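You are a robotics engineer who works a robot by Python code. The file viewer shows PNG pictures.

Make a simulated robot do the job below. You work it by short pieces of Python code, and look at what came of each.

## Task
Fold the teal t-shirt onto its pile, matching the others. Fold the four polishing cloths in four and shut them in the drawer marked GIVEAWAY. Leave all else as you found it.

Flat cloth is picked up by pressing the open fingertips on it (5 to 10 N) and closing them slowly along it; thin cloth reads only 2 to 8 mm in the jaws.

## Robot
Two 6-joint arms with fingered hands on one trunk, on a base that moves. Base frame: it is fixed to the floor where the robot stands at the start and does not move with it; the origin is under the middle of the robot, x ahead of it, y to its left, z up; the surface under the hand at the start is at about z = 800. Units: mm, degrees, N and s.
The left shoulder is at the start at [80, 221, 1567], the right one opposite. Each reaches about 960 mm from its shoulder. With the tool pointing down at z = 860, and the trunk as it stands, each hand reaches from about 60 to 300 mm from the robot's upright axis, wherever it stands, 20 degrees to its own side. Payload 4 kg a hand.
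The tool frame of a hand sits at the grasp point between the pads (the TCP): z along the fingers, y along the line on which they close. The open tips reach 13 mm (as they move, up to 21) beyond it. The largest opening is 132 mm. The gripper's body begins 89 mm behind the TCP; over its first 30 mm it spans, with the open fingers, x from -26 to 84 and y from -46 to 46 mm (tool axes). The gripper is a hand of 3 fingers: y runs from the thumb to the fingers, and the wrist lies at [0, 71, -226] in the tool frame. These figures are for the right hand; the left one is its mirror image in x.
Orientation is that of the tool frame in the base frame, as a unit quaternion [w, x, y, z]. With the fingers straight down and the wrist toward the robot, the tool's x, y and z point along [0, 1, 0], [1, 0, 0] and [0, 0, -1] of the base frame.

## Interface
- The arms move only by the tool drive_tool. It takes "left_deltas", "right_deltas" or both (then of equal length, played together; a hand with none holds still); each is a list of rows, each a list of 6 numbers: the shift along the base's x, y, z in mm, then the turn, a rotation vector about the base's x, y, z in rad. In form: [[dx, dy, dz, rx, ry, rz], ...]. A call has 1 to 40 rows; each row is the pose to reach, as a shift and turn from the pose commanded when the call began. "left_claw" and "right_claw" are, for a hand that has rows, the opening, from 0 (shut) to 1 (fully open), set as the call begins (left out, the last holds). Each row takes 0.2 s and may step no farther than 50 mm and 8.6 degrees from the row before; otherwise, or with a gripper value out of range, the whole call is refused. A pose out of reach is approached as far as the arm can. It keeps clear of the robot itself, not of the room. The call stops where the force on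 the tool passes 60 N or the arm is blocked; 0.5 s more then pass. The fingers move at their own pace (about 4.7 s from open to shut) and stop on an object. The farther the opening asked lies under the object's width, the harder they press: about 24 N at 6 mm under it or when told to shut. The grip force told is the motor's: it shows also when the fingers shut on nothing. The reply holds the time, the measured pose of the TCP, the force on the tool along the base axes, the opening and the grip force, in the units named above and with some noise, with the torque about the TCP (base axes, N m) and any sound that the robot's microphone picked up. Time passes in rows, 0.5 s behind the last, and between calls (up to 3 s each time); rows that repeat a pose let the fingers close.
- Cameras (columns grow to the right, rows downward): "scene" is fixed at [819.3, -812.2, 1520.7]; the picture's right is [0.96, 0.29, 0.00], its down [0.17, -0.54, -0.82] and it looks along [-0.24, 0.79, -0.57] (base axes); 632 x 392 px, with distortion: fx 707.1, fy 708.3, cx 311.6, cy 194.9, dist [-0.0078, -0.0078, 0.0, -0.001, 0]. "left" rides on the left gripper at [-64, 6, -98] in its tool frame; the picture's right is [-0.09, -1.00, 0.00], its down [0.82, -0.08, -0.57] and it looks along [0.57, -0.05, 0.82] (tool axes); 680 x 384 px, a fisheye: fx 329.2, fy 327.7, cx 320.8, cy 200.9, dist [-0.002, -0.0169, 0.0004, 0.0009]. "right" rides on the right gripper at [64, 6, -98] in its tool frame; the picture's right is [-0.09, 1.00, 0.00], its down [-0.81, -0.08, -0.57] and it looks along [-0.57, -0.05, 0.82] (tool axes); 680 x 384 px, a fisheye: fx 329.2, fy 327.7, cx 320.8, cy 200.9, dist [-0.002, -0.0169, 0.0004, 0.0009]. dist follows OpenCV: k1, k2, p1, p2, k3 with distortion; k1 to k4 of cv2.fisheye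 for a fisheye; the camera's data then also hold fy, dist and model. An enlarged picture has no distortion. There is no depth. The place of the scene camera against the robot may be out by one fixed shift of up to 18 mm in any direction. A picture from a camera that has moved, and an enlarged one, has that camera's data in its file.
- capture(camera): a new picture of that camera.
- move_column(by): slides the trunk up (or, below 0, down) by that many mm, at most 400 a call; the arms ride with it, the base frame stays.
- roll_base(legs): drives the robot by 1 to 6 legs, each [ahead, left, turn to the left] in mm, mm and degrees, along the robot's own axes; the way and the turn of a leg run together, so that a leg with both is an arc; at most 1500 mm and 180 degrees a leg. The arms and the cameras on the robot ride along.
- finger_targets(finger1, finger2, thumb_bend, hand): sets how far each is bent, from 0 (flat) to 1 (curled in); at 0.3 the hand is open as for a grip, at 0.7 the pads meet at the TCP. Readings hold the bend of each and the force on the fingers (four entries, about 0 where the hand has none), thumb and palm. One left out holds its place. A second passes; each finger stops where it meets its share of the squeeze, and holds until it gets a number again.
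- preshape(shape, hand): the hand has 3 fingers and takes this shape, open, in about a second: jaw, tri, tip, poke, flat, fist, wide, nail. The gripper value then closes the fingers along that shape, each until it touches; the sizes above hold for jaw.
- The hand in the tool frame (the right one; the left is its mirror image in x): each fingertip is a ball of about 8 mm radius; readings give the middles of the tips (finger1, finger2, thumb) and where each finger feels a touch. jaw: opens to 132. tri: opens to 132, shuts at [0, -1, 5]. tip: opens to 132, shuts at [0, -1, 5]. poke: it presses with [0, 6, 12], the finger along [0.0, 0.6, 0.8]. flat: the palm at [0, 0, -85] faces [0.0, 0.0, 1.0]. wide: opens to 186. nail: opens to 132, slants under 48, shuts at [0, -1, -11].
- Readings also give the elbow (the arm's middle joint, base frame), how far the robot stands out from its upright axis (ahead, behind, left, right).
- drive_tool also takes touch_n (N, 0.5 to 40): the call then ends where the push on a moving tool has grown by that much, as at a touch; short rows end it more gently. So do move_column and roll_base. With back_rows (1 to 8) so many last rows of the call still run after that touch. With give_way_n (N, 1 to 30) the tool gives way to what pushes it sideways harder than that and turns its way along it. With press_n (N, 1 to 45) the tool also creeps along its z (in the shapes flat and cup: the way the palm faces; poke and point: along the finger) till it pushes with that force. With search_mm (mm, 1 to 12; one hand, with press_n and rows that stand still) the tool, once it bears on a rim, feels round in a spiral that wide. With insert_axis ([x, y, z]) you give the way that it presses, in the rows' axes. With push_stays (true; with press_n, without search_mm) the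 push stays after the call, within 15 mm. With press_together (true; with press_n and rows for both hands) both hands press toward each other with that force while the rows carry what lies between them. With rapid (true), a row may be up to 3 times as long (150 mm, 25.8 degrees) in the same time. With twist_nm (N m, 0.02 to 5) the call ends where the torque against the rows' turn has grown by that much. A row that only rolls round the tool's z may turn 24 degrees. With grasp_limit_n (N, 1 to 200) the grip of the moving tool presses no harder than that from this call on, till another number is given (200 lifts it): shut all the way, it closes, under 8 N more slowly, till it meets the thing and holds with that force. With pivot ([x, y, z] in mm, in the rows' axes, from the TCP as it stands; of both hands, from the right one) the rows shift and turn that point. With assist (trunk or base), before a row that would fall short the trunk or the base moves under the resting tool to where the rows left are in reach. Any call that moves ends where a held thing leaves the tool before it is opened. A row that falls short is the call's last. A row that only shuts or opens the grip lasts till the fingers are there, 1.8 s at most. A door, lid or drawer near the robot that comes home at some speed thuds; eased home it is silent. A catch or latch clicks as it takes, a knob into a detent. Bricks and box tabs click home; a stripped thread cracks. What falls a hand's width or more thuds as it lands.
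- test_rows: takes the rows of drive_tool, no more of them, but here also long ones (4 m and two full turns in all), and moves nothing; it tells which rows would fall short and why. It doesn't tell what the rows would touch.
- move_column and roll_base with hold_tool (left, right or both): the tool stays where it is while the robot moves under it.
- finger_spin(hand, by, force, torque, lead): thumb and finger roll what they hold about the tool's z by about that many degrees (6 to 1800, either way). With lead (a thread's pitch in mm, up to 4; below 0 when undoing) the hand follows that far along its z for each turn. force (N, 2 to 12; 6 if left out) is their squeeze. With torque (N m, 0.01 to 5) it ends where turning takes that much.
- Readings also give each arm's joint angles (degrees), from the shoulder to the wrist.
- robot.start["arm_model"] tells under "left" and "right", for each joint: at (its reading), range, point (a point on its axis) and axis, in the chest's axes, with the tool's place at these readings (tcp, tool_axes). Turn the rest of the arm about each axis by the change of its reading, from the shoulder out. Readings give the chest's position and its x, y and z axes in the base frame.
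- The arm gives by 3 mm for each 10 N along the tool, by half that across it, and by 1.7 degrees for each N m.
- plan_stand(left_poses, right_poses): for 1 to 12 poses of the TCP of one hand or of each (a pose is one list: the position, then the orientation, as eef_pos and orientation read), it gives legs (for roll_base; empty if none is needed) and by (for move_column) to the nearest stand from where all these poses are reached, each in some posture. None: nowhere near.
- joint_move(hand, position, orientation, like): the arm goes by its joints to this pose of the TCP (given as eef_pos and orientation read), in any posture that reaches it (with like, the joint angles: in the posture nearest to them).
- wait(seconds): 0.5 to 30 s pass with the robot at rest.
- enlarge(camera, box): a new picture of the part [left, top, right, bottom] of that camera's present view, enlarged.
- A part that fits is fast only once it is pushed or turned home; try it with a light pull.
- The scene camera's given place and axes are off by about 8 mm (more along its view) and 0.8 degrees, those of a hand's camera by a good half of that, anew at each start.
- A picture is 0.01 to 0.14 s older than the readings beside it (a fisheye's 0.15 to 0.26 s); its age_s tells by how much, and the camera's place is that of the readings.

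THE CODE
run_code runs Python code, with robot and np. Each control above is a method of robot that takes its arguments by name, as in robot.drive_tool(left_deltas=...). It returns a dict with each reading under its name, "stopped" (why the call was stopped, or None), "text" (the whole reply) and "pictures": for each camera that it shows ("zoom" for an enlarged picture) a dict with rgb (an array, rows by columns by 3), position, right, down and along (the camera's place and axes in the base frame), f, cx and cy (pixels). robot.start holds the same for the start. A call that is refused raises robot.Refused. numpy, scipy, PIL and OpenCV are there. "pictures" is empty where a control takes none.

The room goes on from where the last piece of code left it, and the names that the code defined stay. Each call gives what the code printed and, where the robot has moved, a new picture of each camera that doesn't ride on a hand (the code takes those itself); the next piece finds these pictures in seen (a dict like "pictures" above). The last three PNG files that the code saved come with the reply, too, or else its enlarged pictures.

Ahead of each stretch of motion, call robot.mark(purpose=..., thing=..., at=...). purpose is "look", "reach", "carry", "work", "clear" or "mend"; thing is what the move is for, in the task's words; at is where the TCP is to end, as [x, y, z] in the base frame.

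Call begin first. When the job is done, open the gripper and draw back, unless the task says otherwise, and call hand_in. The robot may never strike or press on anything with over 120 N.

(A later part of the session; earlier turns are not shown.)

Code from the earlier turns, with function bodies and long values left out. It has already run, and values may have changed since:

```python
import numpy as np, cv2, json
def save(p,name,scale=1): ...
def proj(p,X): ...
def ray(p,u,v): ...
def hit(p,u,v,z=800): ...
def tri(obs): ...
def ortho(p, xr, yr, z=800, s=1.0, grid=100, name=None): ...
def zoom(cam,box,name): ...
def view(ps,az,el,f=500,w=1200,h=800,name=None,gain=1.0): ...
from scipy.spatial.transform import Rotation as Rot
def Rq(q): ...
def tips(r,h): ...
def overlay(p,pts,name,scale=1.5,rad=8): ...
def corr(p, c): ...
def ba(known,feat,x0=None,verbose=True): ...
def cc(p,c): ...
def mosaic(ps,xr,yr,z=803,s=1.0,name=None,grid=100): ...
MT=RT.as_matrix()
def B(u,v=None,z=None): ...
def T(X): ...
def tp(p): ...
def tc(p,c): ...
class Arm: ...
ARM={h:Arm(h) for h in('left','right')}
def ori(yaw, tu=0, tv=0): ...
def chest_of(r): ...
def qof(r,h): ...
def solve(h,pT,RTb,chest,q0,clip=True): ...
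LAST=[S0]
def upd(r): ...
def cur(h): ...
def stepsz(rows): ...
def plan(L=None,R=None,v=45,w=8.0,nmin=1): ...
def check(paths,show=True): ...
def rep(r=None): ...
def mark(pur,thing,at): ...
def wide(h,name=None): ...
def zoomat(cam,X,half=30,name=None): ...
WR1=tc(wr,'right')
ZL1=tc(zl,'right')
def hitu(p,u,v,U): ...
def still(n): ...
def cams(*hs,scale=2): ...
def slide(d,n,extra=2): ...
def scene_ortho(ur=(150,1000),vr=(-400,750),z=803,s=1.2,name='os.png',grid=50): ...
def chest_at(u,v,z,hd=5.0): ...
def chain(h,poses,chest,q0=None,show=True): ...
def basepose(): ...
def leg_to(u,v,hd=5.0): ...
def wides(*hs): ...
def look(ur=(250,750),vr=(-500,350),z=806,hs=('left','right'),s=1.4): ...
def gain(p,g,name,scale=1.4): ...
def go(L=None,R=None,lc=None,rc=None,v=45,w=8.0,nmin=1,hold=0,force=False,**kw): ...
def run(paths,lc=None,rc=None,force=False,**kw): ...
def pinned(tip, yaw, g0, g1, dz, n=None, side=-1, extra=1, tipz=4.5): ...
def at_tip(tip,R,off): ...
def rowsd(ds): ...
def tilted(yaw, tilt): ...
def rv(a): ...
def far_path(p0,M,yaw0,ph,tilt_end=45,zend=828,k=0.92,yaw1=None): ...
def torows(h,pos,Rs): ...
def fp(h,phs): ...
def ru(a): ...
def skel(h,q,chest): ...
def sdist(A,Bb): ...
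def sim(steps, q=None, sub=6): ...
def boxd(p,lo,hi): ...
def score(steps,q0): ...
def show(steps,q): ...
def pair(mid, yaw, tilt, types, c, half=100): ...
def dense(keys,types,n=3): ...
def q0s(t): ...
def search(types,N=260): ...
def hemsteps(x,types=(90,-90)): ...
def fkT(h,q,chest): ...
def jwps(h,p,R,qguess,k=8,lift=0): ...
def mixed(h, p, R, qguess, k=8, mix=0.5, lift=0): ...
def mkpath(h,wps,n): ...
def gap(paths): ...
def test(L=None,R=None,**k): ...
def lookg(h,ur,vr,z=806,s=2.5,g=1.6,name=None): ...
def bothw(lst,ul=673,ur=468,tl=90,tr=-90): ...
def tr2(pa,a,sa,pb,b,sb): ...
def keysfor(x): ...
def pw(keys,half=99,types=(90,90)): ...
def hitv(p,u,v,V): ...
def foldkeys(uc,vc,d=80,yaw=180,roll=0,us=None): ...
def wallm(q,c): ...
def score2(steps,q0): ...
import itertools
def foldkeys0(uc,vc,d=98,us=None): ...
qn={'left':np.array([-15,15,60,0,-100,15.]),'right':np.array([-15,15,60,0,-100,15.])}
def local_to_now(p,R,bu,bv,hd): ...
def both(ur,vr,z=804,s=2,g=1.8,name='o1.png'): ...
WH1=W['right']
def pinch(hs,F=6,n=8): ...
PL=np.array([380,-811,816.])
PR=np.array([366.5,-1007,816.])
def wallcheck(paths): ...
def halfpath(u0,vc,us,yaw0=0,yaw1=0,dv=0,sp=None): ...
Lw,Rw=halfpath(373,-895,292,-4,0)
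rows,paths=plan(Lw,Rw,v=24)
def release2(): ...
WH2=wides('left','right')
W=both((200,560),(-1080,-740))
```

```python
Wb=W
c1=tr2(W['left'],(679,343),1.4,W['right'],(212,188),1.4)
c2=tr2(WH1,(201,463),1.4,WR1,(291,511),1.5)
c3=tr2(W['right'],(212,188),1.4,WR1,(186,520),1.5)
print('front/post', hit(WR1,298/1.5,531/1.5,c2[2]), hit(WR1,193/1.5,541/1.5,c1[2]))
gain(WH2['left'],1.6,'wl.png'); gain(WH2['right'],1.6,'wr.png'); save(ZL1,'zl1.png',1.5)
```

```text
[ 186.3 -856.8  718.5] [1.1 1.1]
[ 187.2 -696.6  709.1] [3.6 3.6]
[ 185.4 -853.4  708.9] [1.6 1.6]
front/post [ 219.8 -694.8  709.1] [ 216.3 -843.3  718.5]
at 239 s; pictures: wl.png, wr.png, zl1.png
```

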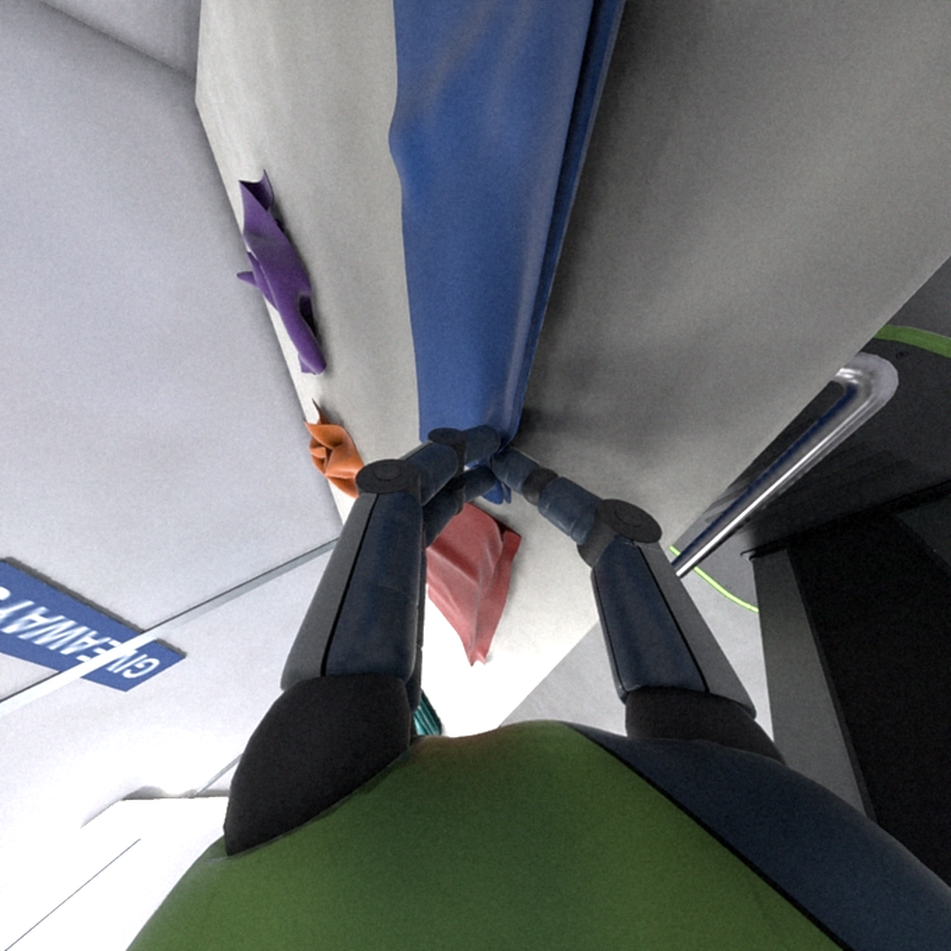

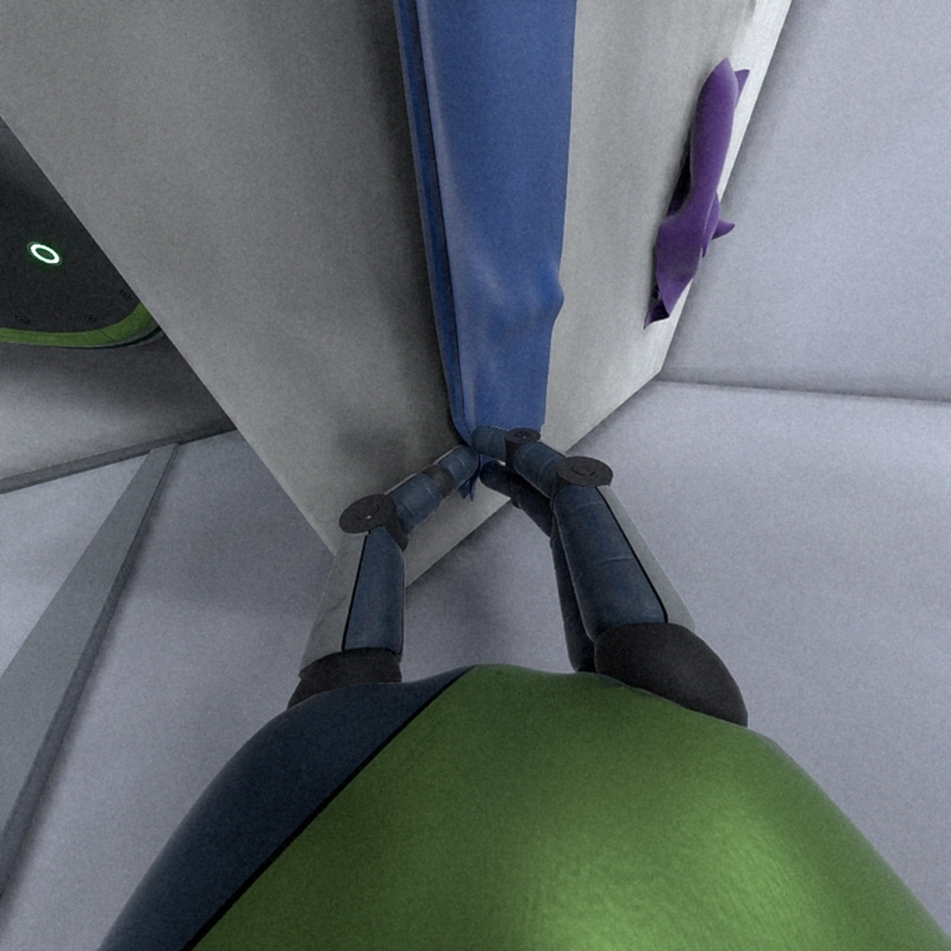

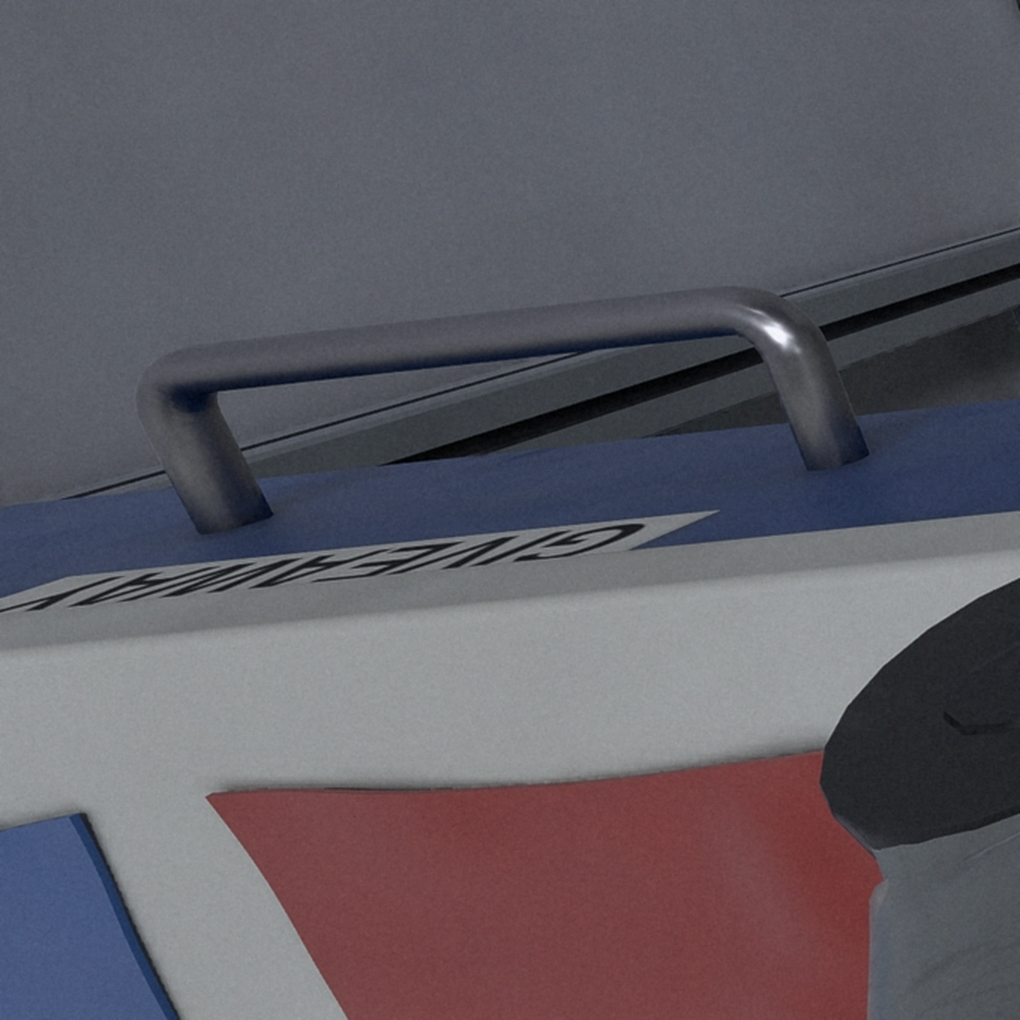

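```python
def score1(h,poses,c,q0):
    q=np.array(q0,float); m=99; bd=1e9; st=99; wm=1e9; ax=1e9
    for p,R in poses:
        q,e=ARM[h].ik(c[1].T@(B(p)-c[0]),c[1].T@MT@R,q,it=50)
        if e>4: return None
        m=min(m,ARM[h].margin(q)); st=min(st,q[2]); x,_,pts,_=ARM[h].fk(q)
        bd=min(bd,boxd(pts[2],np.array([-220,-110,-900]),np.array([-30,110,0])))
        ax=min(ax,np.hypot(*(pts[4]-pts[0])[:2]))
        if h=='right': wm=min(wm,wallm(q,c))
    return (round(m),round(bd),round(st),round(min(wm,999)),round(ax))
def ok(s): return -99 if s is None else min(s[0],(s[1]-70)/2,s[2]-15,(s[3]-20)/1.5,(s[4]-50)/2)
def pullp(v,t): return [([u,v,714],ori(0,t)) for u in(150,184,100,30,-40,-90)]
def pickp(u,v,yaw,vl):
    return [([u,v,870],ori(yaw/2,12)),([u,v,850],ori(yaw*0.85,5)),([u,v,816],ori(yaw)),([u-20,v,900],ori(yaw,8)),([u-70,v,945],ori(yaw*0.6,20)),([190,vl,900],ori(yaw*0.2,23)),([185,vl,790],ori(0,23)),([130,vl,745],ori(0,30)),([85,vl,700],ori(0,35))]
res=[]
for bu,bv,hd,cz in itertools.product([-330,-280,-230,-180],[-560,-620,-680,-740],[10,5,-5,-15],[1480,1420,1360]):
    c=chest_at(bu,bv,cz,hd)
    pl=max((ok(score1(h,pullp(-777,t),c,qn[h])),h,t) for h in('left','right') for t in(35,50))
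    a=max((ok(score1('left',pickp(335,-607,y,-685),c,qn['left'])),y) for y in(90,-90))
    b=max((ok(score1('right',pickp(336,-890,y,-872),c,qn['right'])),y) for y in(90,-90))
    res.append((min(pl[0],a[0],b[0]),bu,bv,hd,cz,pl,a,b))
res.sort(key=lambda a:-a[0])
for r in res[:25]: print(r)
```

```text
(2, -230, -740, 10, 1480, (15, 'left', 35), (5, 90), (2, -90))
(2, -230, -740, 5, 1480, (15, 'left', 35), (5, 90), (2, -90))
(2, -230, -740, -5, 1480, (16, 'left', 35), (5, 90), (2, -90))
(2, -180, -740, -15, 1480, (6, 'left', 35), (3, 90), (2, -90))
(1, -280, -740, 10, 1480, (25, 'left', 35), (5, 90), (1, -90))
(1, -280, -740, 5, 1480, (26, 'left', 35), (5, 90), (1, -90))
(1, -230, -740, -15, 1480, (17, 'left', 35), (4, 90), (1, -90))
(1, -180, -560, -5, 1480, (14, 'left', 35), (15, 90), (1, 90))
(1, -180, -560, -15, 1480, (19, 'left', 35), (15, 90), (1, 90))
(0, -230, -560, -15, 1480, (25, 'left', 35), (13, 90), (0, 90))
(0, -180, -620, 5, 1480, (8, 'left', 35), (12, 90), (0, 90))
(0, -180, -680, 10, 1480, (5, 'left', 35), (9, 90), (0, -90))
(0, -180, -680, 5, 1480, (7, 'left', 35), (9, 90), (0, -90))
(-1, -280, -620, 5, 1480, (12.666666666666666, 'right', 35), (11, 90), (-1, 90))
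(-1, -280, -680, 10, 1480, (13, 'left', 50), (8, 90), (-1, -90))
(-1, -280, -680, 5, 1480, (23, 'left', 35), (8, 90), (-1, -90))
(-1.0, -230, -620, 10, 1480, (1, 'left', 50), (11, 90), (-1.0, 90))
(-1, -230, -620, 5, 1480, (15, 'left', 35), (11, 90), (-1, 90))
(-1, -230, -620, -5, 1480, (20, 'left', 35), (11, 90), (-1, 90))
(-1, -230, -620, -15, 1480, (28.0, 'right', 35), (11, 90), (-1, 90))
(-1, -230, -680, 10, 1480, (14, 'left', 35), (8, 90), (-1, -90))
(-1, -230, -680, 5, 1480, (16, 'left', 35), (8, 90), (-1, -90))
(-1, -230, -680, -5, 1480, (18, 'left', 35), (8, 90), (-1, -90))
(-1, -180, -620, -5, 1480, (12, 'left', 35), (12, 90), (-1, 90))
(-1, -180, -620, -15, 1480, (16, 'left', 35), (13, 90), (-1, 90))
at 239 s; pictures: none, as the robot has not moved
```

```python
def pickp(u,v,yaw,vl):
    return [([u,v,850],ori(yaw*0.85,10)),([u,v,816],ori(yaw)),([u-20,v,900],ori(yaw,15)),([u-70,v,945],ori(yaw*0.6,32)),([190,vl,900],ori(yaw*0.2,30)),([185,vl,790],ori(0,23)),([130,vl,745],ori(0,30)),([85,vl,700],ori(0,35))]
res=[]
for bu,bv,hd,cz in itertools.product([-290,-250,-210,-170],[-580,-630,-680,-730],[10,5,-5,-15],[1560,1520,1480]):
    c=chest_at(bu,bv,cz,hd)
    pl=max((ok(score1(h,pullp(-777,t),c,qn[h])),h,t) for h in('left','right') for t in(35,50))
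    a=max((ok(score1('left',pickp(335,-607,y,-685),c,qn['left'])),y) for y in(90,-90))
    b=max((ok(score1('right',pickp(336,-890,y,-872),c,qn['right'])),y) for y in(90,-90))
    res.append((min(pl[0],a[0],b[0]),bu,bv,hd,cz,pl,a,b))
res.sort(key=lambda a:-a[0])
for r in res[:25]: print(r)
c=chest_at(-230,-660,1500,5)
chain('left',pullp(-777,40),c,qn['left']); chain('left',pickp(335,-607,90,-685),c,qn['left']); chain('right',pickp(336,-890,-90,-872),c,qn['right']); chain('right',pickp(336,-890,90,-872),c,qn['right'])
```

```text
(15, -250, -730, 5, 1520, (20, 'left', 35), (19, 90), (15, -90))
(14, -210, -680, -5, 1520, (15, 'left', 35), (22, 90), (14, -90))
(14, -170, -580, -15, 1520, (17, 'left', 35), (27, 90), (14, 90))
(13, -210, -630, -5, 1520, (16, 'left', 35), (24, 90), (13, 90))
(12, -250, -730, 10, 1520, (15, 'left', 35), (12, 90), (15, -90))
(12, -210, -680, 5, 1520, (12, 'left', 35), (21, 90), (14, -90))
(12, -210, -730, -5, 1520, (12, 'left', 35), (21, 90), (16, -90))
(12, -170, -630, -15, 1520, (14, 'left', 35), (26.0, 90), (12, 90))
(11, -210, -730, 5, 1520, (11, 'left', 35), (20, 90), (16, -90))
(10, -210, -680, 10, 1520, (10, 'left', 35), (21, 90), (15, -90))
(10, -210, -730, 10, 1520, (10, 'left', 35), (19, 90), (16.666666666666668, -90))
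(10, -170, -630, -5, 1520, (10, 'left', 35), (25, 90), (13, 90))
(10, -170, -680, -15, 1520, (10, 'left', 35), (13.5, 90), (14, -90))
(9.333333333333334, -210, -730, 5, 1480, (11, 'left', 35), (13, 90), (9.333333333333334, -90))
(9, -250, -730, 10, 1480, (19, 'left', 35), (12, 90), (9, -90))
(9, -250, -730, 5, 1480, (20, 'left', 35), (12, 90), (9, -90))
(9, -250, -730, -5, 1480, (21, 'left', 35), (13, 90), (9, -90))
(9, -210, -730, -5, 1480, (12, 'left', 35), (14, 90), (9, -90))
(8, -290, -730, 5, 1480, (28, 'left', 35), (12, 90), (8, -90))
(8, -210, -580, -5, 1480, (18, 'left', 35), (18, 90), (8, 90))
(8, -210, -680, 10, 1480, (11, 'left', 35), (15, 90), (8, -90))
(8, -210, -680, 5, 1480, (12, 'left', 35), (15, 90), (8, -90))
(8.0, -210, -730, 10, 1480, (10, 'left', 35), (13, 90), (8.0, -90))
(8, -170, -580, -15, 1480, (17, 'left', 35), (20, 90), (8, 90))
(8, -170, -680, -5, 1560, (8, 'left', 35), (26.5, 90), (21, -90))
   left [ 150 -777  714] [-58.  15.  43.   0. -58.  58.] e 0 m 41 elbow [ -85. -550. 1147.] wrist [  59. -777.  932.]
   left [ 184 -777  714] [-54.  19.  35.   0. -55.  54.] e 0 m 33 elbow [ -60. -569. 1160.] wrist [  93. -777.  932.]
   left [ 100 -777  714] [-64.   9.  50.   0. -60.  64.] e 0 m 43 elbow [-111. -528. 1137.] wrist [   9. -777.  932.]
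   left [  30 -777  714] [-75.   5.  57.   0. -61.  75.] e 0 m 32 elbow [-136. -505. 1130.] wrist [ -61. -777.  932.]
   left [ -40 -777  714] [-86.   3.  59.   0. -62.  86.] e 0 m 21 elbow [-150. -494. 1128.] wrist [-131. -777.  932.]
   left [ -90 -777  714] [-95.   3.  59.   0. -62.  95.] e 0 m 12 elbow [-159. -495. 1128.] wrist [-181. -777.  932.]
   left [ 335 -607  850] [-12.  16.  67.  39. -78.  79.] e 0 m 37 elbow [ -16. -469. 1151.] wrist [ 312. -538. 1075.]
   left [ 335 -607  816] [-11.  23.  52.  42. -71.  88.] e 0 m 44 elbow [  22. -474. 1169.] wrist [ 335. -536. 1042.]
   left [ 315 -607  900] [-13.   6.  88.  37. -73.  93.] e 0 m 42 elbow [ -78. -457. 1132.] wrist [ 257. -536. 1118.]
   left [ 265 -607  945] [-18.  -4. 106.  28. -87.  65.] e 0 m 28 elbow [-144. -442. 1124.] wrist [ 181. -550. 1158.]
   left [ 190 -685  900] [-38.  -2.  99.  15. -97.  54.] e 0 m 18 elbow [-137. -453. 1124.] wrist [ 135. -663. 1129.]
   left [ 185 -685  790] [-38.   5.  73.  10. -92.  37.] e 0 m 23 elbow [ -97. -484. 1131.] wrist [ 162. -685. 1025.]
   left [ 130 -685  745] [-47.  -2.  72.   8. -78.  45.] e 0 m 37 elbow [-135. -460. 1125.] wrist [  78. -685.  976.]
   left [  85 -685  700] [-56.  -3.  64.   5. -64.  54.] e 0 m 51 elbow [-145. -453. 1124.] wrist [  13. -685.  926.]
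   right [ 336 -890  850] [  9.  16.  68.  38. -92.  62.] e 0 m 23 elbow [ -18. -904. 1150.] wrist [ 313. -959. 1075.]
   right [ 336 -890  816] [  9.  22.  52.  40. -84.  73.] e 0 m 31 elbow [  20. -909. 1168.] wrist [ 336. -961. 1042.]
   right [ 316 -890  900] [ 11.   6.  88.  42. -89.  75.] e 0 m 26 elbow [ -80. -895. 1131.] wrist [ 258. -961. 1118.]
   right [ 266 -890  945] [  11.   -6.  108.   32. -101.   41.] e 0 m 14 elbow [-154. -881. 1124.] wrist [ 182. -947. 1158.]
   right [ 190 -872  900] [   3.  -14.  111.   11. -105.   14.] e 0 m 10 elbow [-208. -879. 1127.] wrist [ 135. -894. 1129.]
   right [ 185 -872  790] [ -2.  -8.  87.   0. -97.   2.] e 0 m 18 elbow [-168. -881. 1124.] wrist [ 162. -872. 1025.]
   right [ 130 -872  745] [ -2. -17.  87.   0. -80.   2.] e 0 m 35 elbow [-229. -884. 1131.] wrist [  78. -872.  976.]
   right [  85 -872  700] [ -3. -22.  80.   0. -63.   3.] e 0 m 44 elbow [-257. -886. 1138.] wrist [  14. -872.  925.]
   right [ 336 -890  850] [ -7.  15.  69. -38. -91. -64.] e 0 m 24 elbow [ -20. -864. 1149.] wrist [ 313. -821. 1075.]
   right [ 336 -890  816] [ -7.  22.  53. -40. -83. -75.] e 0 m 32 elbow [  17. -859. 1166.] wrist [ 336. -819. 1042.]
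   right [ 316 -890  900] [ -9.   5.  89. -42. -87. -77.] e 0 m 28 elbow [ -83. -870. 1131.] wrist [ 258. -819. 1118.]
   right [ 266 -890  945] [  -8.   -6.  108.  -32. -100.  -43.] e 0 m 15 elbow [-157. -881. 1124.] wrist [ 182. -833. 1158.]
   right [ 190 -872  900] [  -6.  -14.  110.  -11. -106.  -11.] e 0 m 9 elbow [-207. -887. 1127.] wrist [ 135. -850. 1129.]
   right [ 185 -872  790] [ -2.  -8.  87.   0. -97.   2.] e 0 m 18 elbow [-168. -881. 1124.] wrist [ 162. -872. 1025.]
   right [ 130 -872  745] [ -2. -17.  87.   0. -80.   2.] e 0 m 35 elbow [-229. -884. 1131.] wrist [  78. -872.  976.]
   right [  85 -872  700] [ -3. -22.  80.   0. -63.   3.] e 0 m 44 elbow [-257. -886. 1138.] wrist [  14. -872.  925.]
at 239 s; pictures: none, as the robot has not moved
```

```python
mark('reach','GIVEAWAY drawer',[184,-777,714])
r=upd(robot.roll_base(legs=[leg_to(-235,-690,5)]))
r=upd(robot.move_column(by=-65)); rep(r); print(basepose(),r['stands out'])
WD=wides('left','right'); gain(WD['left'],1.6,'wl.png'); gain(WD['right'],1.6,'wr.png')
V=view([WD['left']],0,-35,f=600,name='v.png',gain=1.6)
```

```text
t 242.6 stopped None base [-167.6, -705.4, 4.9] chest [-164.6, -706.4, 1515.6]
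  left [  47.7 -769.8  794.1] y ['0.85', '0.26', '0.47'] z ['0.45', '0.14', '-0.88'] F [-0.4, -0.1, 2.2] gap 30.1 grip 0.0 q [-64.  -2.  79.  12. -79.  79.]
  right [ 104.5 -957.1  794.3] y ['0.85', '0.25', '0.47'] z ['0.45', '0.13', '-0.88'] F [-0.4, -1.0, 0.2] gap 30.3 grip 0.0 q [ 16. -22.  96.  -6. -85. -31.]
(array([-228.4, -688.1]), 4.9) [380.0, 290.0, 320.0, 330.0]
at 243 s; pictures: scene, wl.png, wr.png, v.png
```

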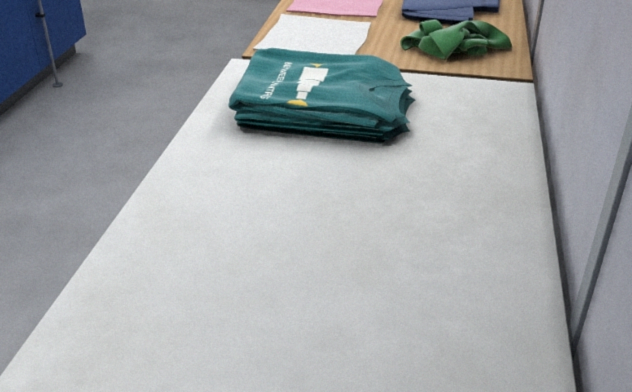

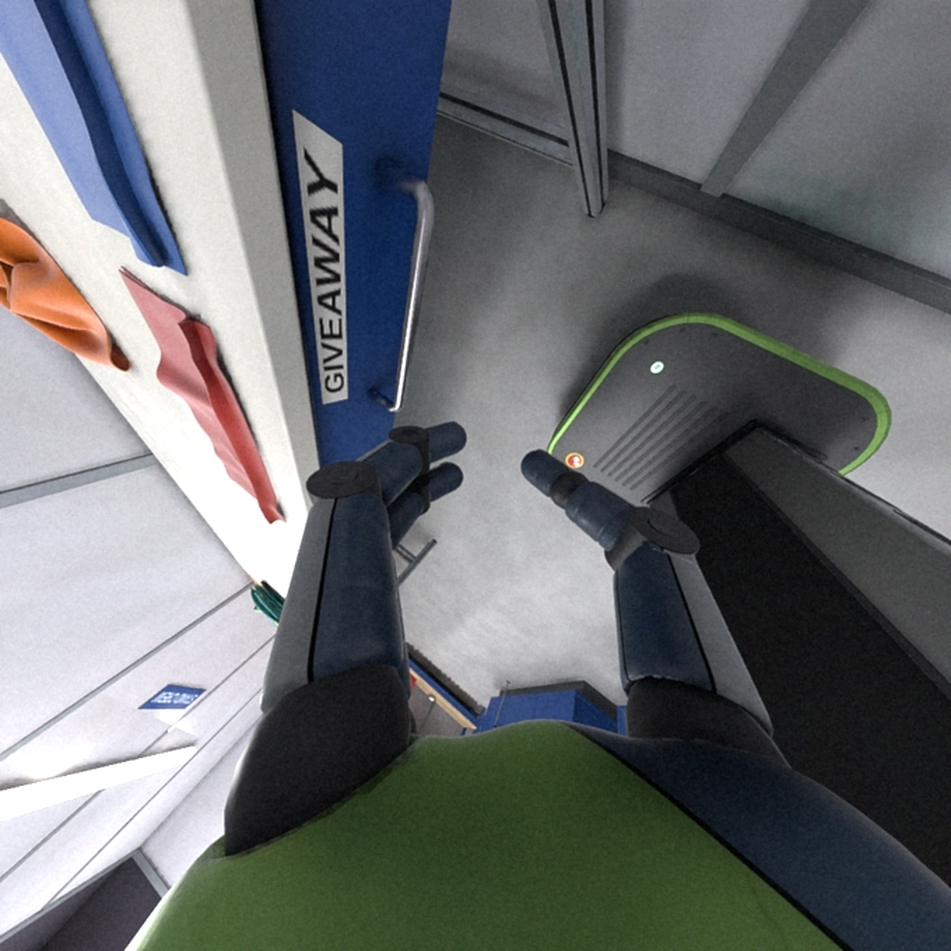

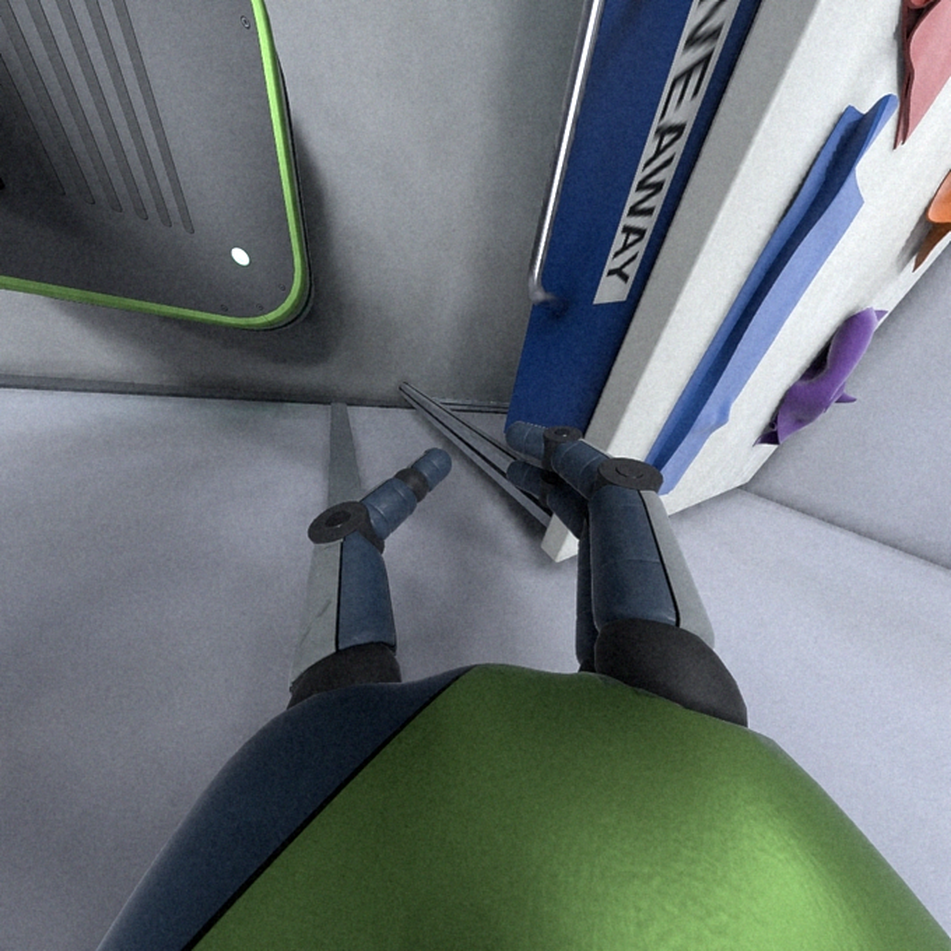

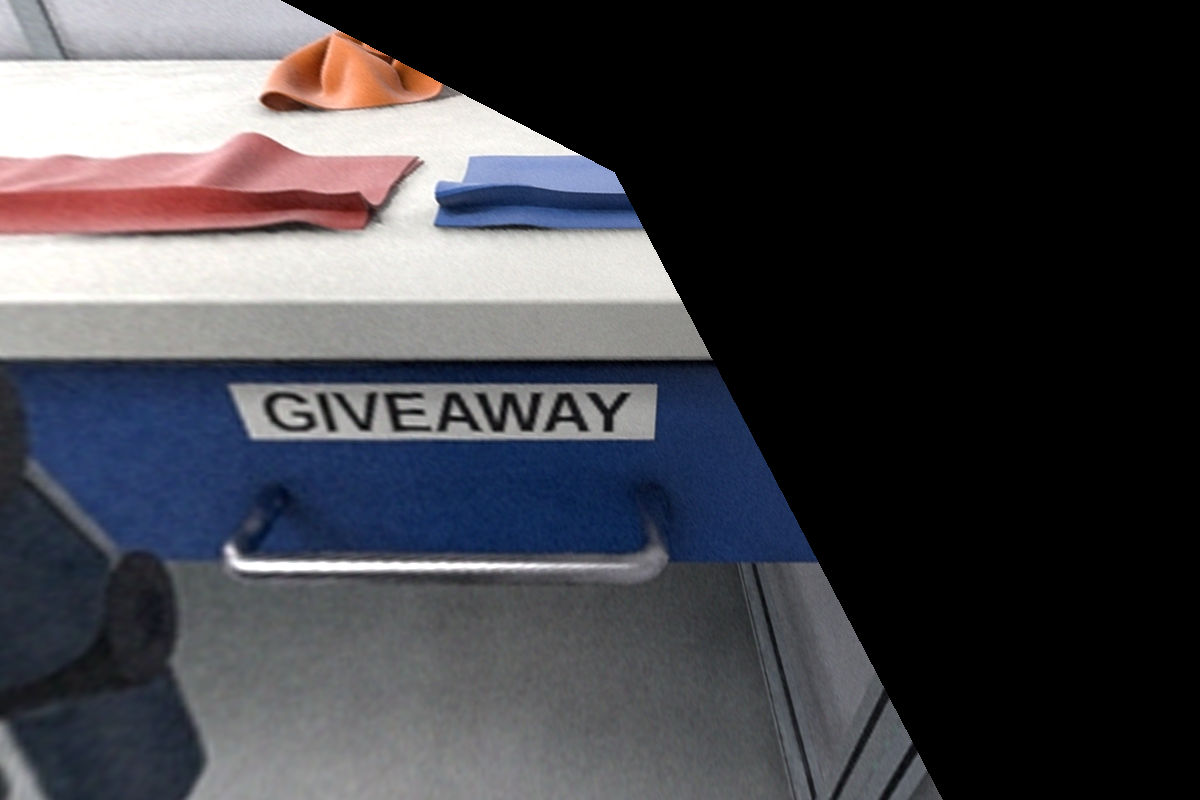

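```python
tr2(WD['left'],(424,193),1.4,WD['right'],(534,283),1.4)
tr2(WD['left'],(424,193),1.4,Wb['left'],(679,343),1.4)
tr2(WD['left'],(424,193),1.4,Wb['right'],(212,188),1.4)
tr2(WD['left'],(396,404),1.4,WH1,(201,463),1.4)
print('label corners'); a=tr2(WD['left'],(293,110),1.4,WD['right'],(625,301),1.4); b=tr2(WD['left'],(342,144),1.4,WD['right'],(593,304),1.4)
U=(a[0]+b[0])/2
for px in[(600,361),(600,560),(655,492),(280,497)]: print(px,hitu(V,*px,U).round(1))
for px in[(450,567),(232,556),(660,556)]: print('bar',px,hitu(V,*px,184).round(1))
print('table edge',hitu(V,500,301,218),hitu(V,500,359,218))
print('right end',hitu(WD['right'],508/1.4,420/1.4,U),hitu(WD['right'],590/1.4,425/1.4,U))
# bar line from two planes
def plane(p,a,b,s): 
    n=np.cross(ray(p,a[0]/s,a[1]/s),ray(p,b[0]/s,b[1]/s)); n/=np.linalg.norm(n); return n,n@p['position']
Pn=[plane(V,(260,567),(630,567),1),plane(Wb['left'],(675,365),(610,485),1.4),plane(Wb['right'],(120,40),(190,165),1.4),plane(WD['right'],(592,20),(538,260),1.4)]
A=np.array([n[[0,2]] for n,d in Pn]); bb=np.array([d-n[1]*(-800) for n,d in Pn]); x=np.linalg.lstsq(A,bb,rcond=None)[0]; print('bar u,z',x,A@x-bb)
```

```text
[ 167.9 -854.1  725.6] [1.3 1.3]
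[ 185.3 -856.7  707. ] [0.4 0.4]
[ 183.6 -855.   709.7] [1.1 1.1]
[ 184.8 -701.3  705. ] [2.4 2.4]
label corners
[ 218.  -855.8  763.3] [0.5 0.5]
[ 216.1 -855.9  739.4] [0.6 0.6]
(600, 361) [ 217.  -835.3  774.5]
(600, 560) [ 217.  -835.3  669.2]
(655, 492) [ 217.  -858.   711.4]
(280, 497) [ 217.  -702.3  708.5]
bar (450, 567) [ 184.  -779.1  704.6]
bar (232, 556) [ 184.  -699.7  710.7]
bar (660, 556) [ 184.  -857.4  710.7]
table edge [ 218.  -802.1  797.2] [ 218.  -799.9  774.8]
right end [ 217.  -965.8  668.4] [ 217.  -939.3  774.3]
bar u,z [178.7 709.6] [ 0.9 -1.8 -1.9 -0.8]
at 243 s; pictures: none, as the robot has not moved
```

```python
Rg=ori(0,48); BAR=np.array([182,-772,708.5]); zt=Rg[:,2]
G=BAR+3*zt
Lw=[([85,-771,778],ori(8,38)),(G-60*zt+[0,0,0],Rg),(G-32*zt,Rg)]
Rw=[([150,-935,862],ori(-15,26)),([250,-905,880],ori(-55,19)),([322,-890,872],ori(-85,12))]
Lw=[(*w,t) for w,t in zip(Lw,(1,2,3))]; Rw=[(*w,t) for w,t in zip(Rw,(1,2,3))]
rows,paths=plan(Lw,Rw); print('wall',wallcheck(paths)); test(Lw,Rw)
mark('reach','GIVEAWAY drawer',G)
go(Lw,Rw,lc=0.19,rc=0.31)
W=wides('left','right'); gain(W['left'],1.6,'wl.png')
ortho(W['right'],(200,480),(-1080,-700),z=806,s=2.5,grid=50,name='o1.png')
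```

```text
wall 84
left n 17 max err 0 min margin 36 q min [-64.  -3.  48.  -8. -79.  63.] max [-58.   8.  79.  12. -53.  77.] end [-58.   8.  48.  -8. -53.  63.]
right n 17 max err 0 min margin 10 q min [   6.  -21.   78.   -6. -105.  -29.] max [ 15.   9. 105.  41. -86.  71.] end [  6.   9.  78.  41. -86.  71.]
gap 17
every row is in reach
t 247.2 stopped None base [-167.6, -705.4, 4.9] chest [-163.0, -706.7, 1515.6]
  left [ 160.6 -772.8  728.6] y ['0.67', '-0.00', '0.74'] z ['0.74', '0.00', '-0.67'] F [-0.2, -0.4, 2.2] gap 25.1 grip 0.1 q [-58.   8.  50.  -8. -54.  63.]
  right [ 322.5 -889.7  871.1] y ['0.09', '-1.00', '0.02'] z ['0.20', '-0.00', '-0.98'] F [-0.1, -1.1, 0.1] gap 41.2 grip 0.1 q [  6.   8.  79.  40. -86.  72.]
at 247 s; pictures: scene, wl.png, o1.png
```

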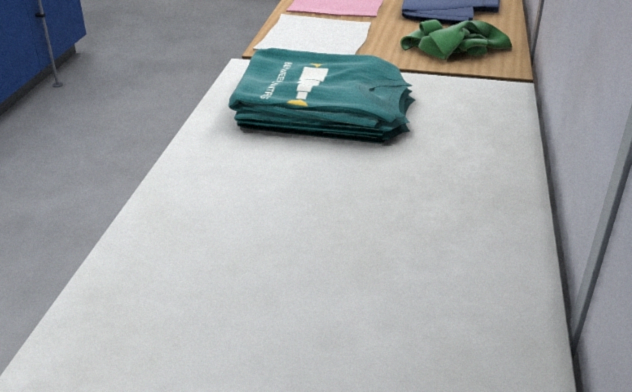

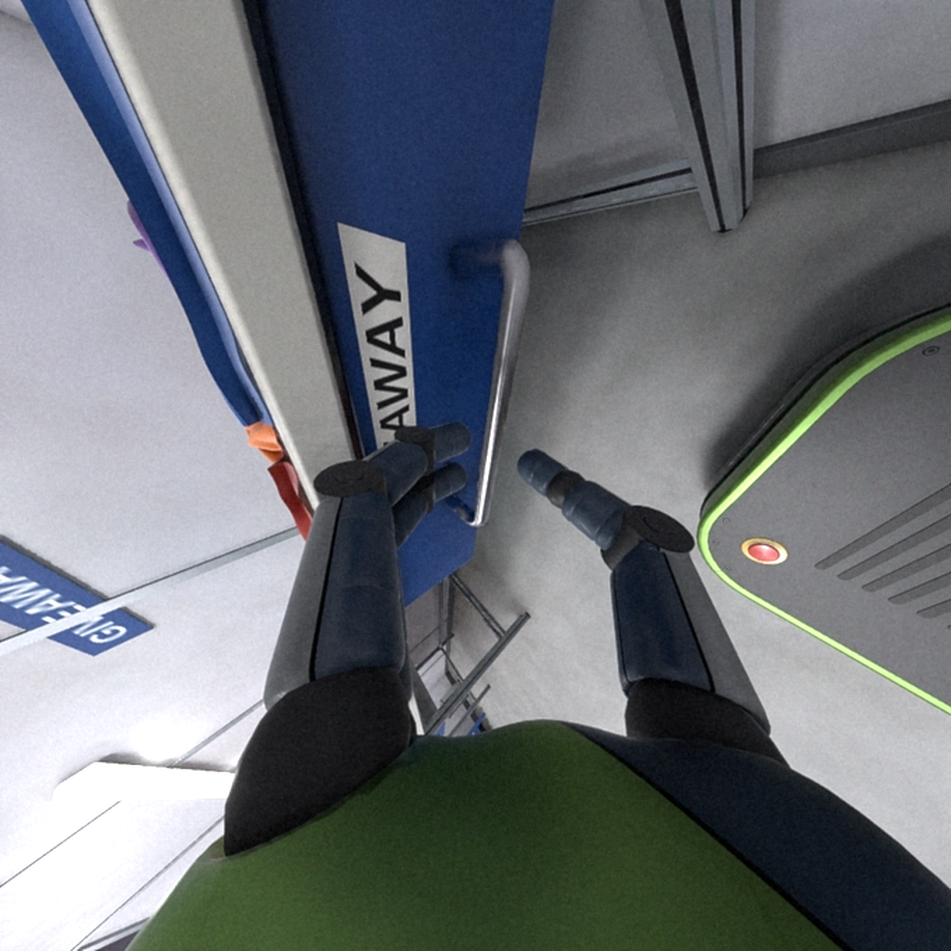

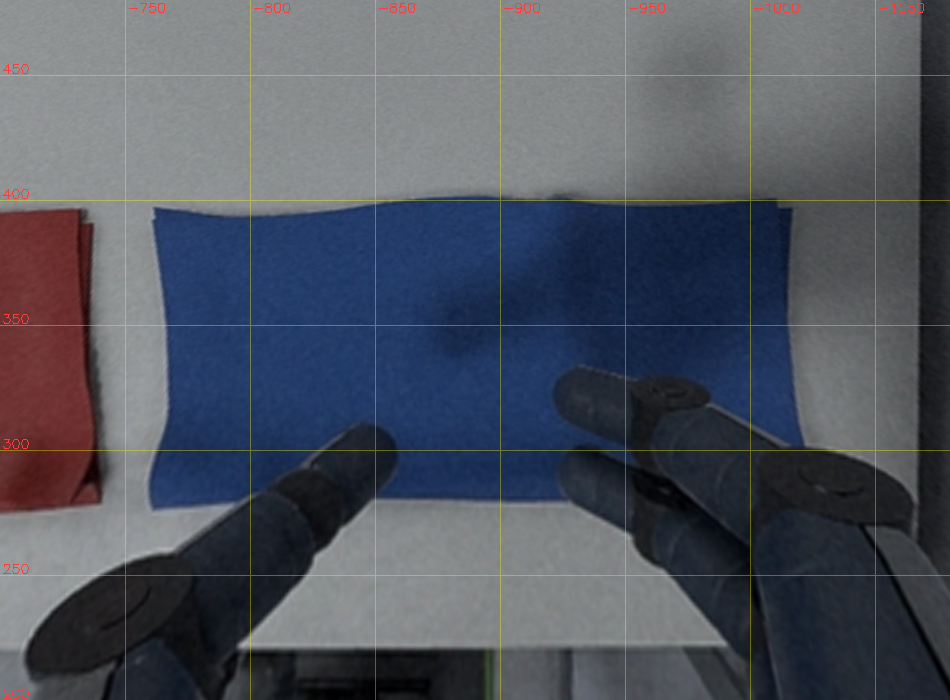

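```python
Pn.append(plane(W['left'],(514,290),(483,505),1.4)); Pn.append(Pn[-1])
A=np.array([n[[0,2]] for n,d in Pn]); bb=np.array([d-n[1]*(-790) for n,d in Pn]); x=np.linalg.lstsq(A,bb,rcond=None)[0]; print('bar u,z',x,A@x-bb)
G=np.array([x[0]+1,-772,x[1]-0.5])+3*zt
go([(G,Rg)],v=12)
r=upd(robot.drive_tool(left_deltas=still(1),left_claw=0)); rep(r); print(r['left_fingertips'],r['left_finger forces'])
gain(wide('left'),1.6,'wl.png')
```

```text
bar u,z [178.5 710.3] [ 0.6 -2.1 -2.1 -1.  -0.2 -0.2]
t 248.4 stopped None base [-167.6, -705.4, 4.9] chest [-162.8, -706.9, 1515.6]
  left [ 181.9 -771.2  707.5] y ['0.66', '0.00', '0.75'] z ['0.75', '-0.00', '-0.66'] F [-0.2, -0.8, 2.4] gap 25.1 grip 0.0 q [-56.  14.  36. -10. -45.  62.]
  right [ 322.5 -889.8  871.1] y ['0.09', '-1.00', '0.02'] z ['0.20', '-0.00', '-0.98'] F [-0.3, -0.7, 0.5] gap 41.2 grip 0.1 q [  6.   8.  79.  40. -86.  72.]
t 249.9 stopped None base [-167.6, -705.4, 4.9] chest [-162.1, -707.1, 1515.5]
  left [ 182.5 -771.1  706.6] y ['0.66', '0.00', '0.75'] z ['0.75', '-0.00', '-0.66'] F [1.9, -1.1, 2.2] gap 7.9 grip 24.2 q [-56.  14.  35. -10. -45.  62.]
  right [ 322.8 -890.   871. ] y ['0.09', '-1.00', '0.02'] z ['0.20', '0.00', '-0.98'] F [-0.1, -0.5, 0.6] gap 41.2 grip 0.0 q [  6.   8.  79.  40. -86.  72.]
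[[-12.2, 10.5, 5.6], [12.0, 10.2, 4.7], [-0.3, -11.7, 2.9]] [11.4, 11.1, 0.1, 0.1, 24.1, 0.1]
at 250 s; pictures: scene, wl.png
```

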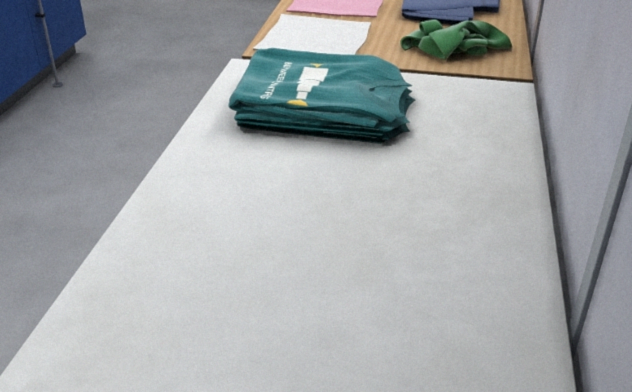

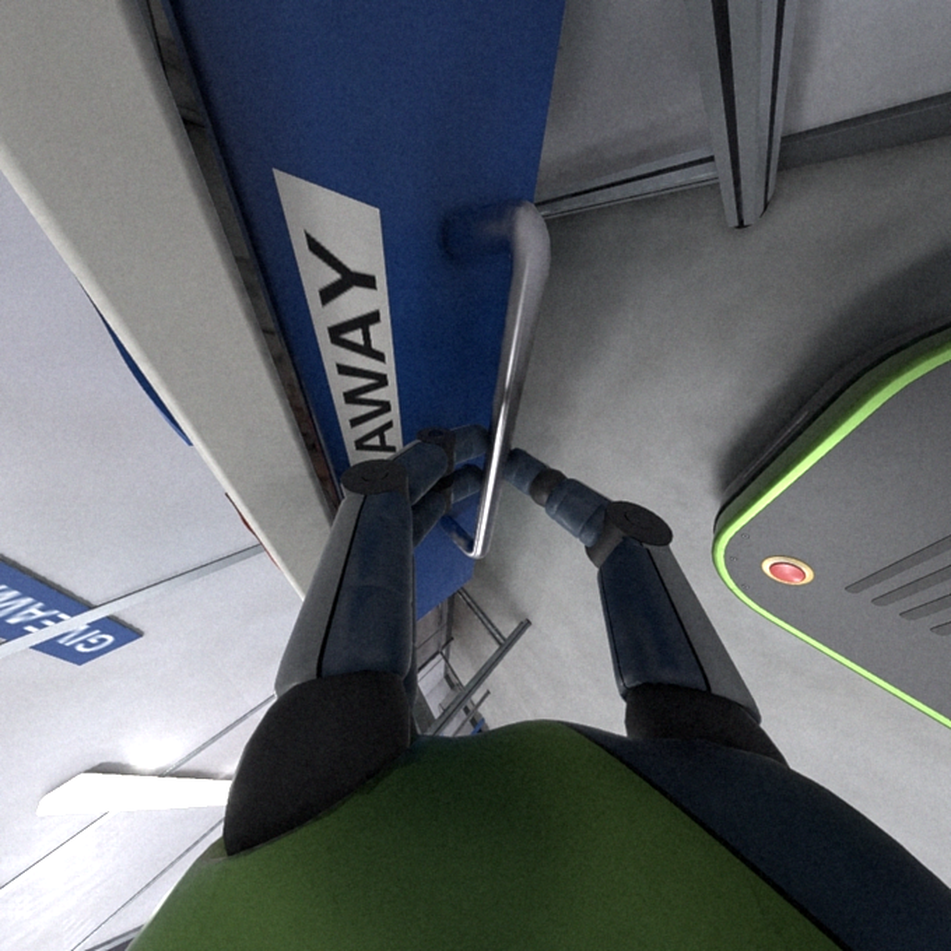

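```python
p,_=cur('left'); GRIP=p.copy(); mark('work','GIVEAWAY drawer',p+[-180,0,0])
r=go([(p+[-180,0,0],None)],v=20,give_way_n=10); print(r['left_fingertips'],r['left_finger forces'])
W=wides('left','right'); gain(W['left'],1.6,'wl.png'); gain(W['right'],1.6,'wr.png')
```

```text
t 252.6 stopped None base [-167.6, -705.4, 4.9] chest [-162.8, -706.6, 1515.6]
  left [   2.9 -770.7  706.3] y ['0.66', '0.00', '0.75'] z ['0.75', '-0.00', '-0.66'] F [3.6, 0.2, 1.4] gap 8.2 grip 24.1 q [-85.   2.  52. -10. -53.  91.]
  right [ 322.7 -889.6  871. ] y ['0.09', '-1.00', '0.02'] z ['0.20', '-0.00', '-0.98'] F [-0.4, -0.4, 0.2] gap 41.2 grip 0.0 q [  6.   8.  79.  40. -86.  72.]
[[-12.2, 10.5, 5.6], [12.0, 10.2, 4.7], [-0.3, -11.7, 2.9]] [11.1, 10.4, 0.0, 0.0, 23.9, 0.1]
at 253 s; pictures: scene, wl.png, wr.png
```

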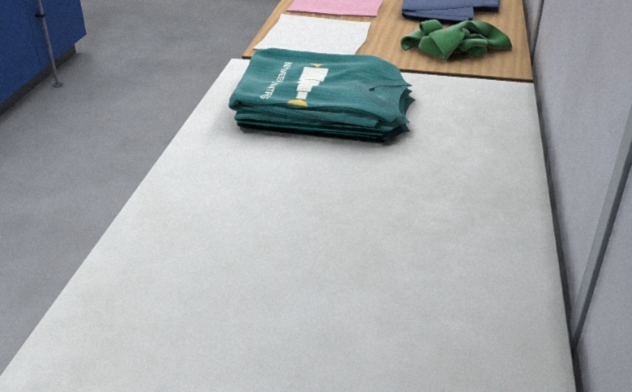

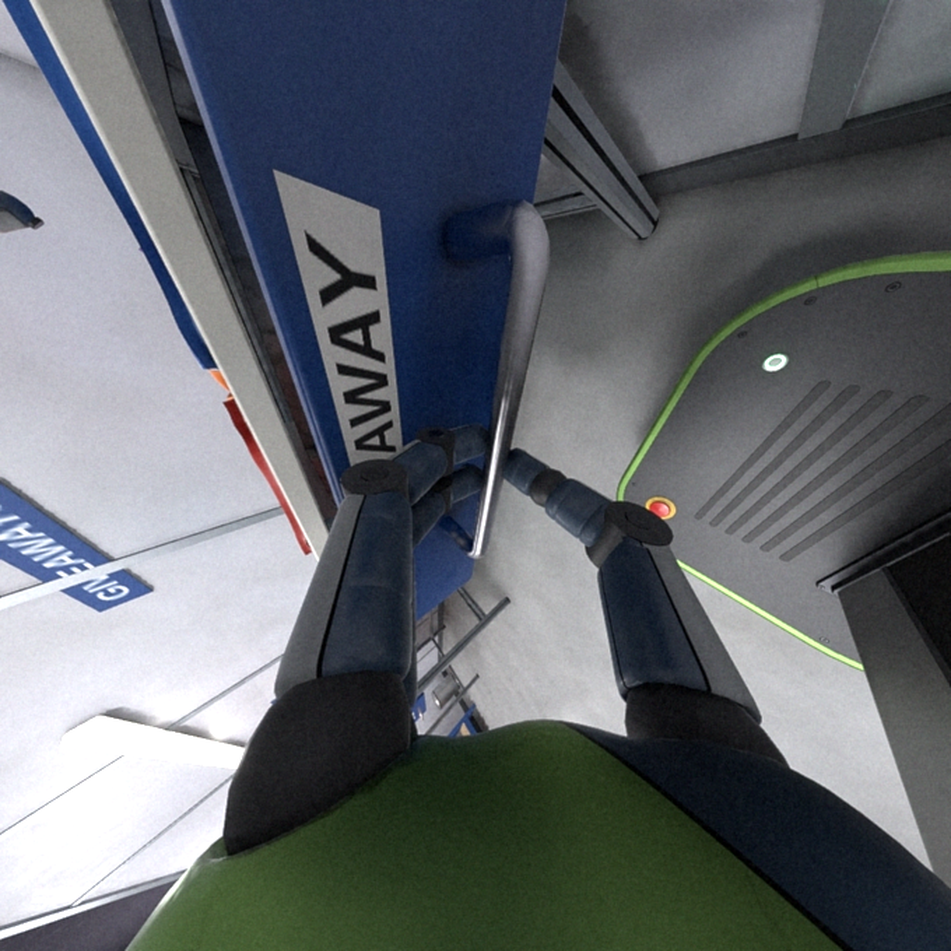

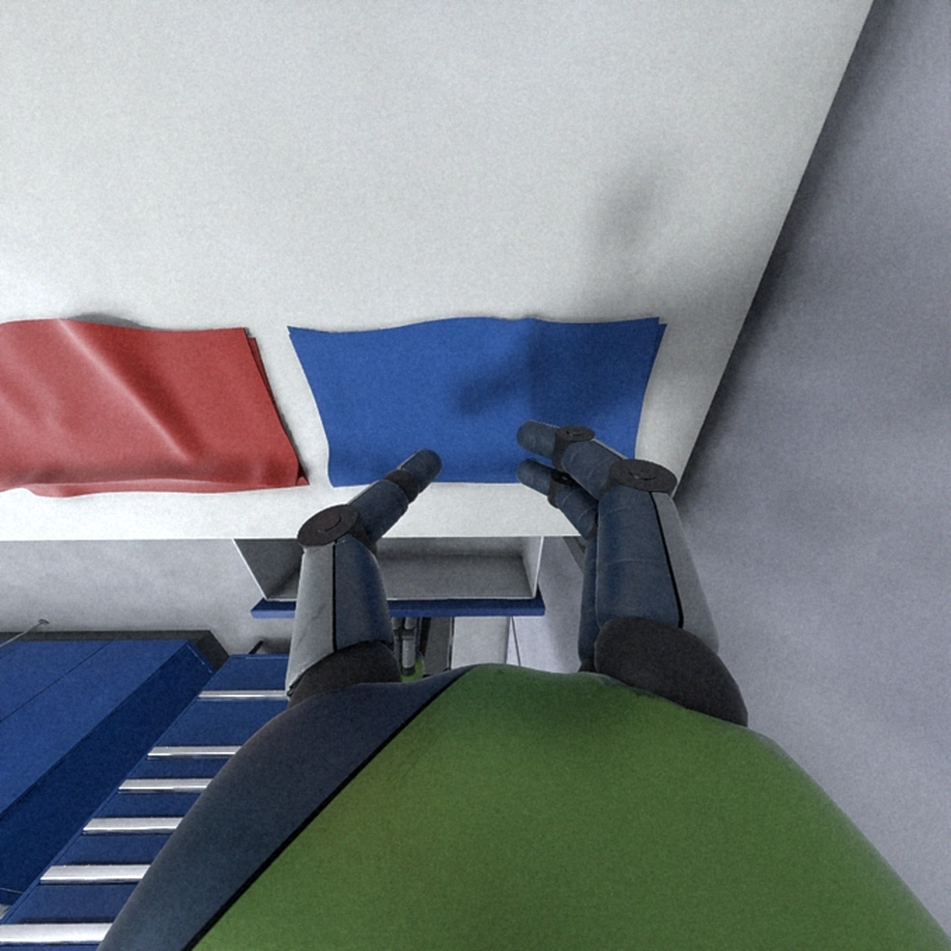

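```python
P=W['right']
for nm,px in dict(fr_top_r=(545,615),fr_back_r=(541,598),fr_top_l=(252,617),fr_back_l=(262,601),wall_r=(534,598),wall_l=(268,600),floor_r=(522,557),floor_l=(305,557)).items():
    print(nm,hitu(P,px[0]/1.4,px[1]/1.4,55).round(),hit(P,px[0]/1.4,px[1]/1.4,772).round())
Vd=view([P],180,-30,f=1100,name='v.png',gain=1.8)
z=robot.enlarge(camera='right',box=[190,230,420,384])['pictures']['zoom']; gain(z,2,'z1.png')
```

```text
fr_top_r [  55. -985.  771.] [  56. -985.  772.]
fr_back_r [  55. -987.  745.] [  90. -976.  772.]
fr_top_l [  55. -568.  773.] [  53. -566.  772.]
fr_back_l [  55. -560.  748.] [  86. -593.  772.]
wall_r [  55. -976.  745.] [  90. -966.  772.]
wall_l [  55. -568.  747.] [  88. -602.  772.]
floor_r [  55. -974.  659.] [ 163. -944.  772.]
floor_l [  55. -561.  657.] [ 164. -677.  772.]
at 253 s; pictures: v.png, z1.png
```

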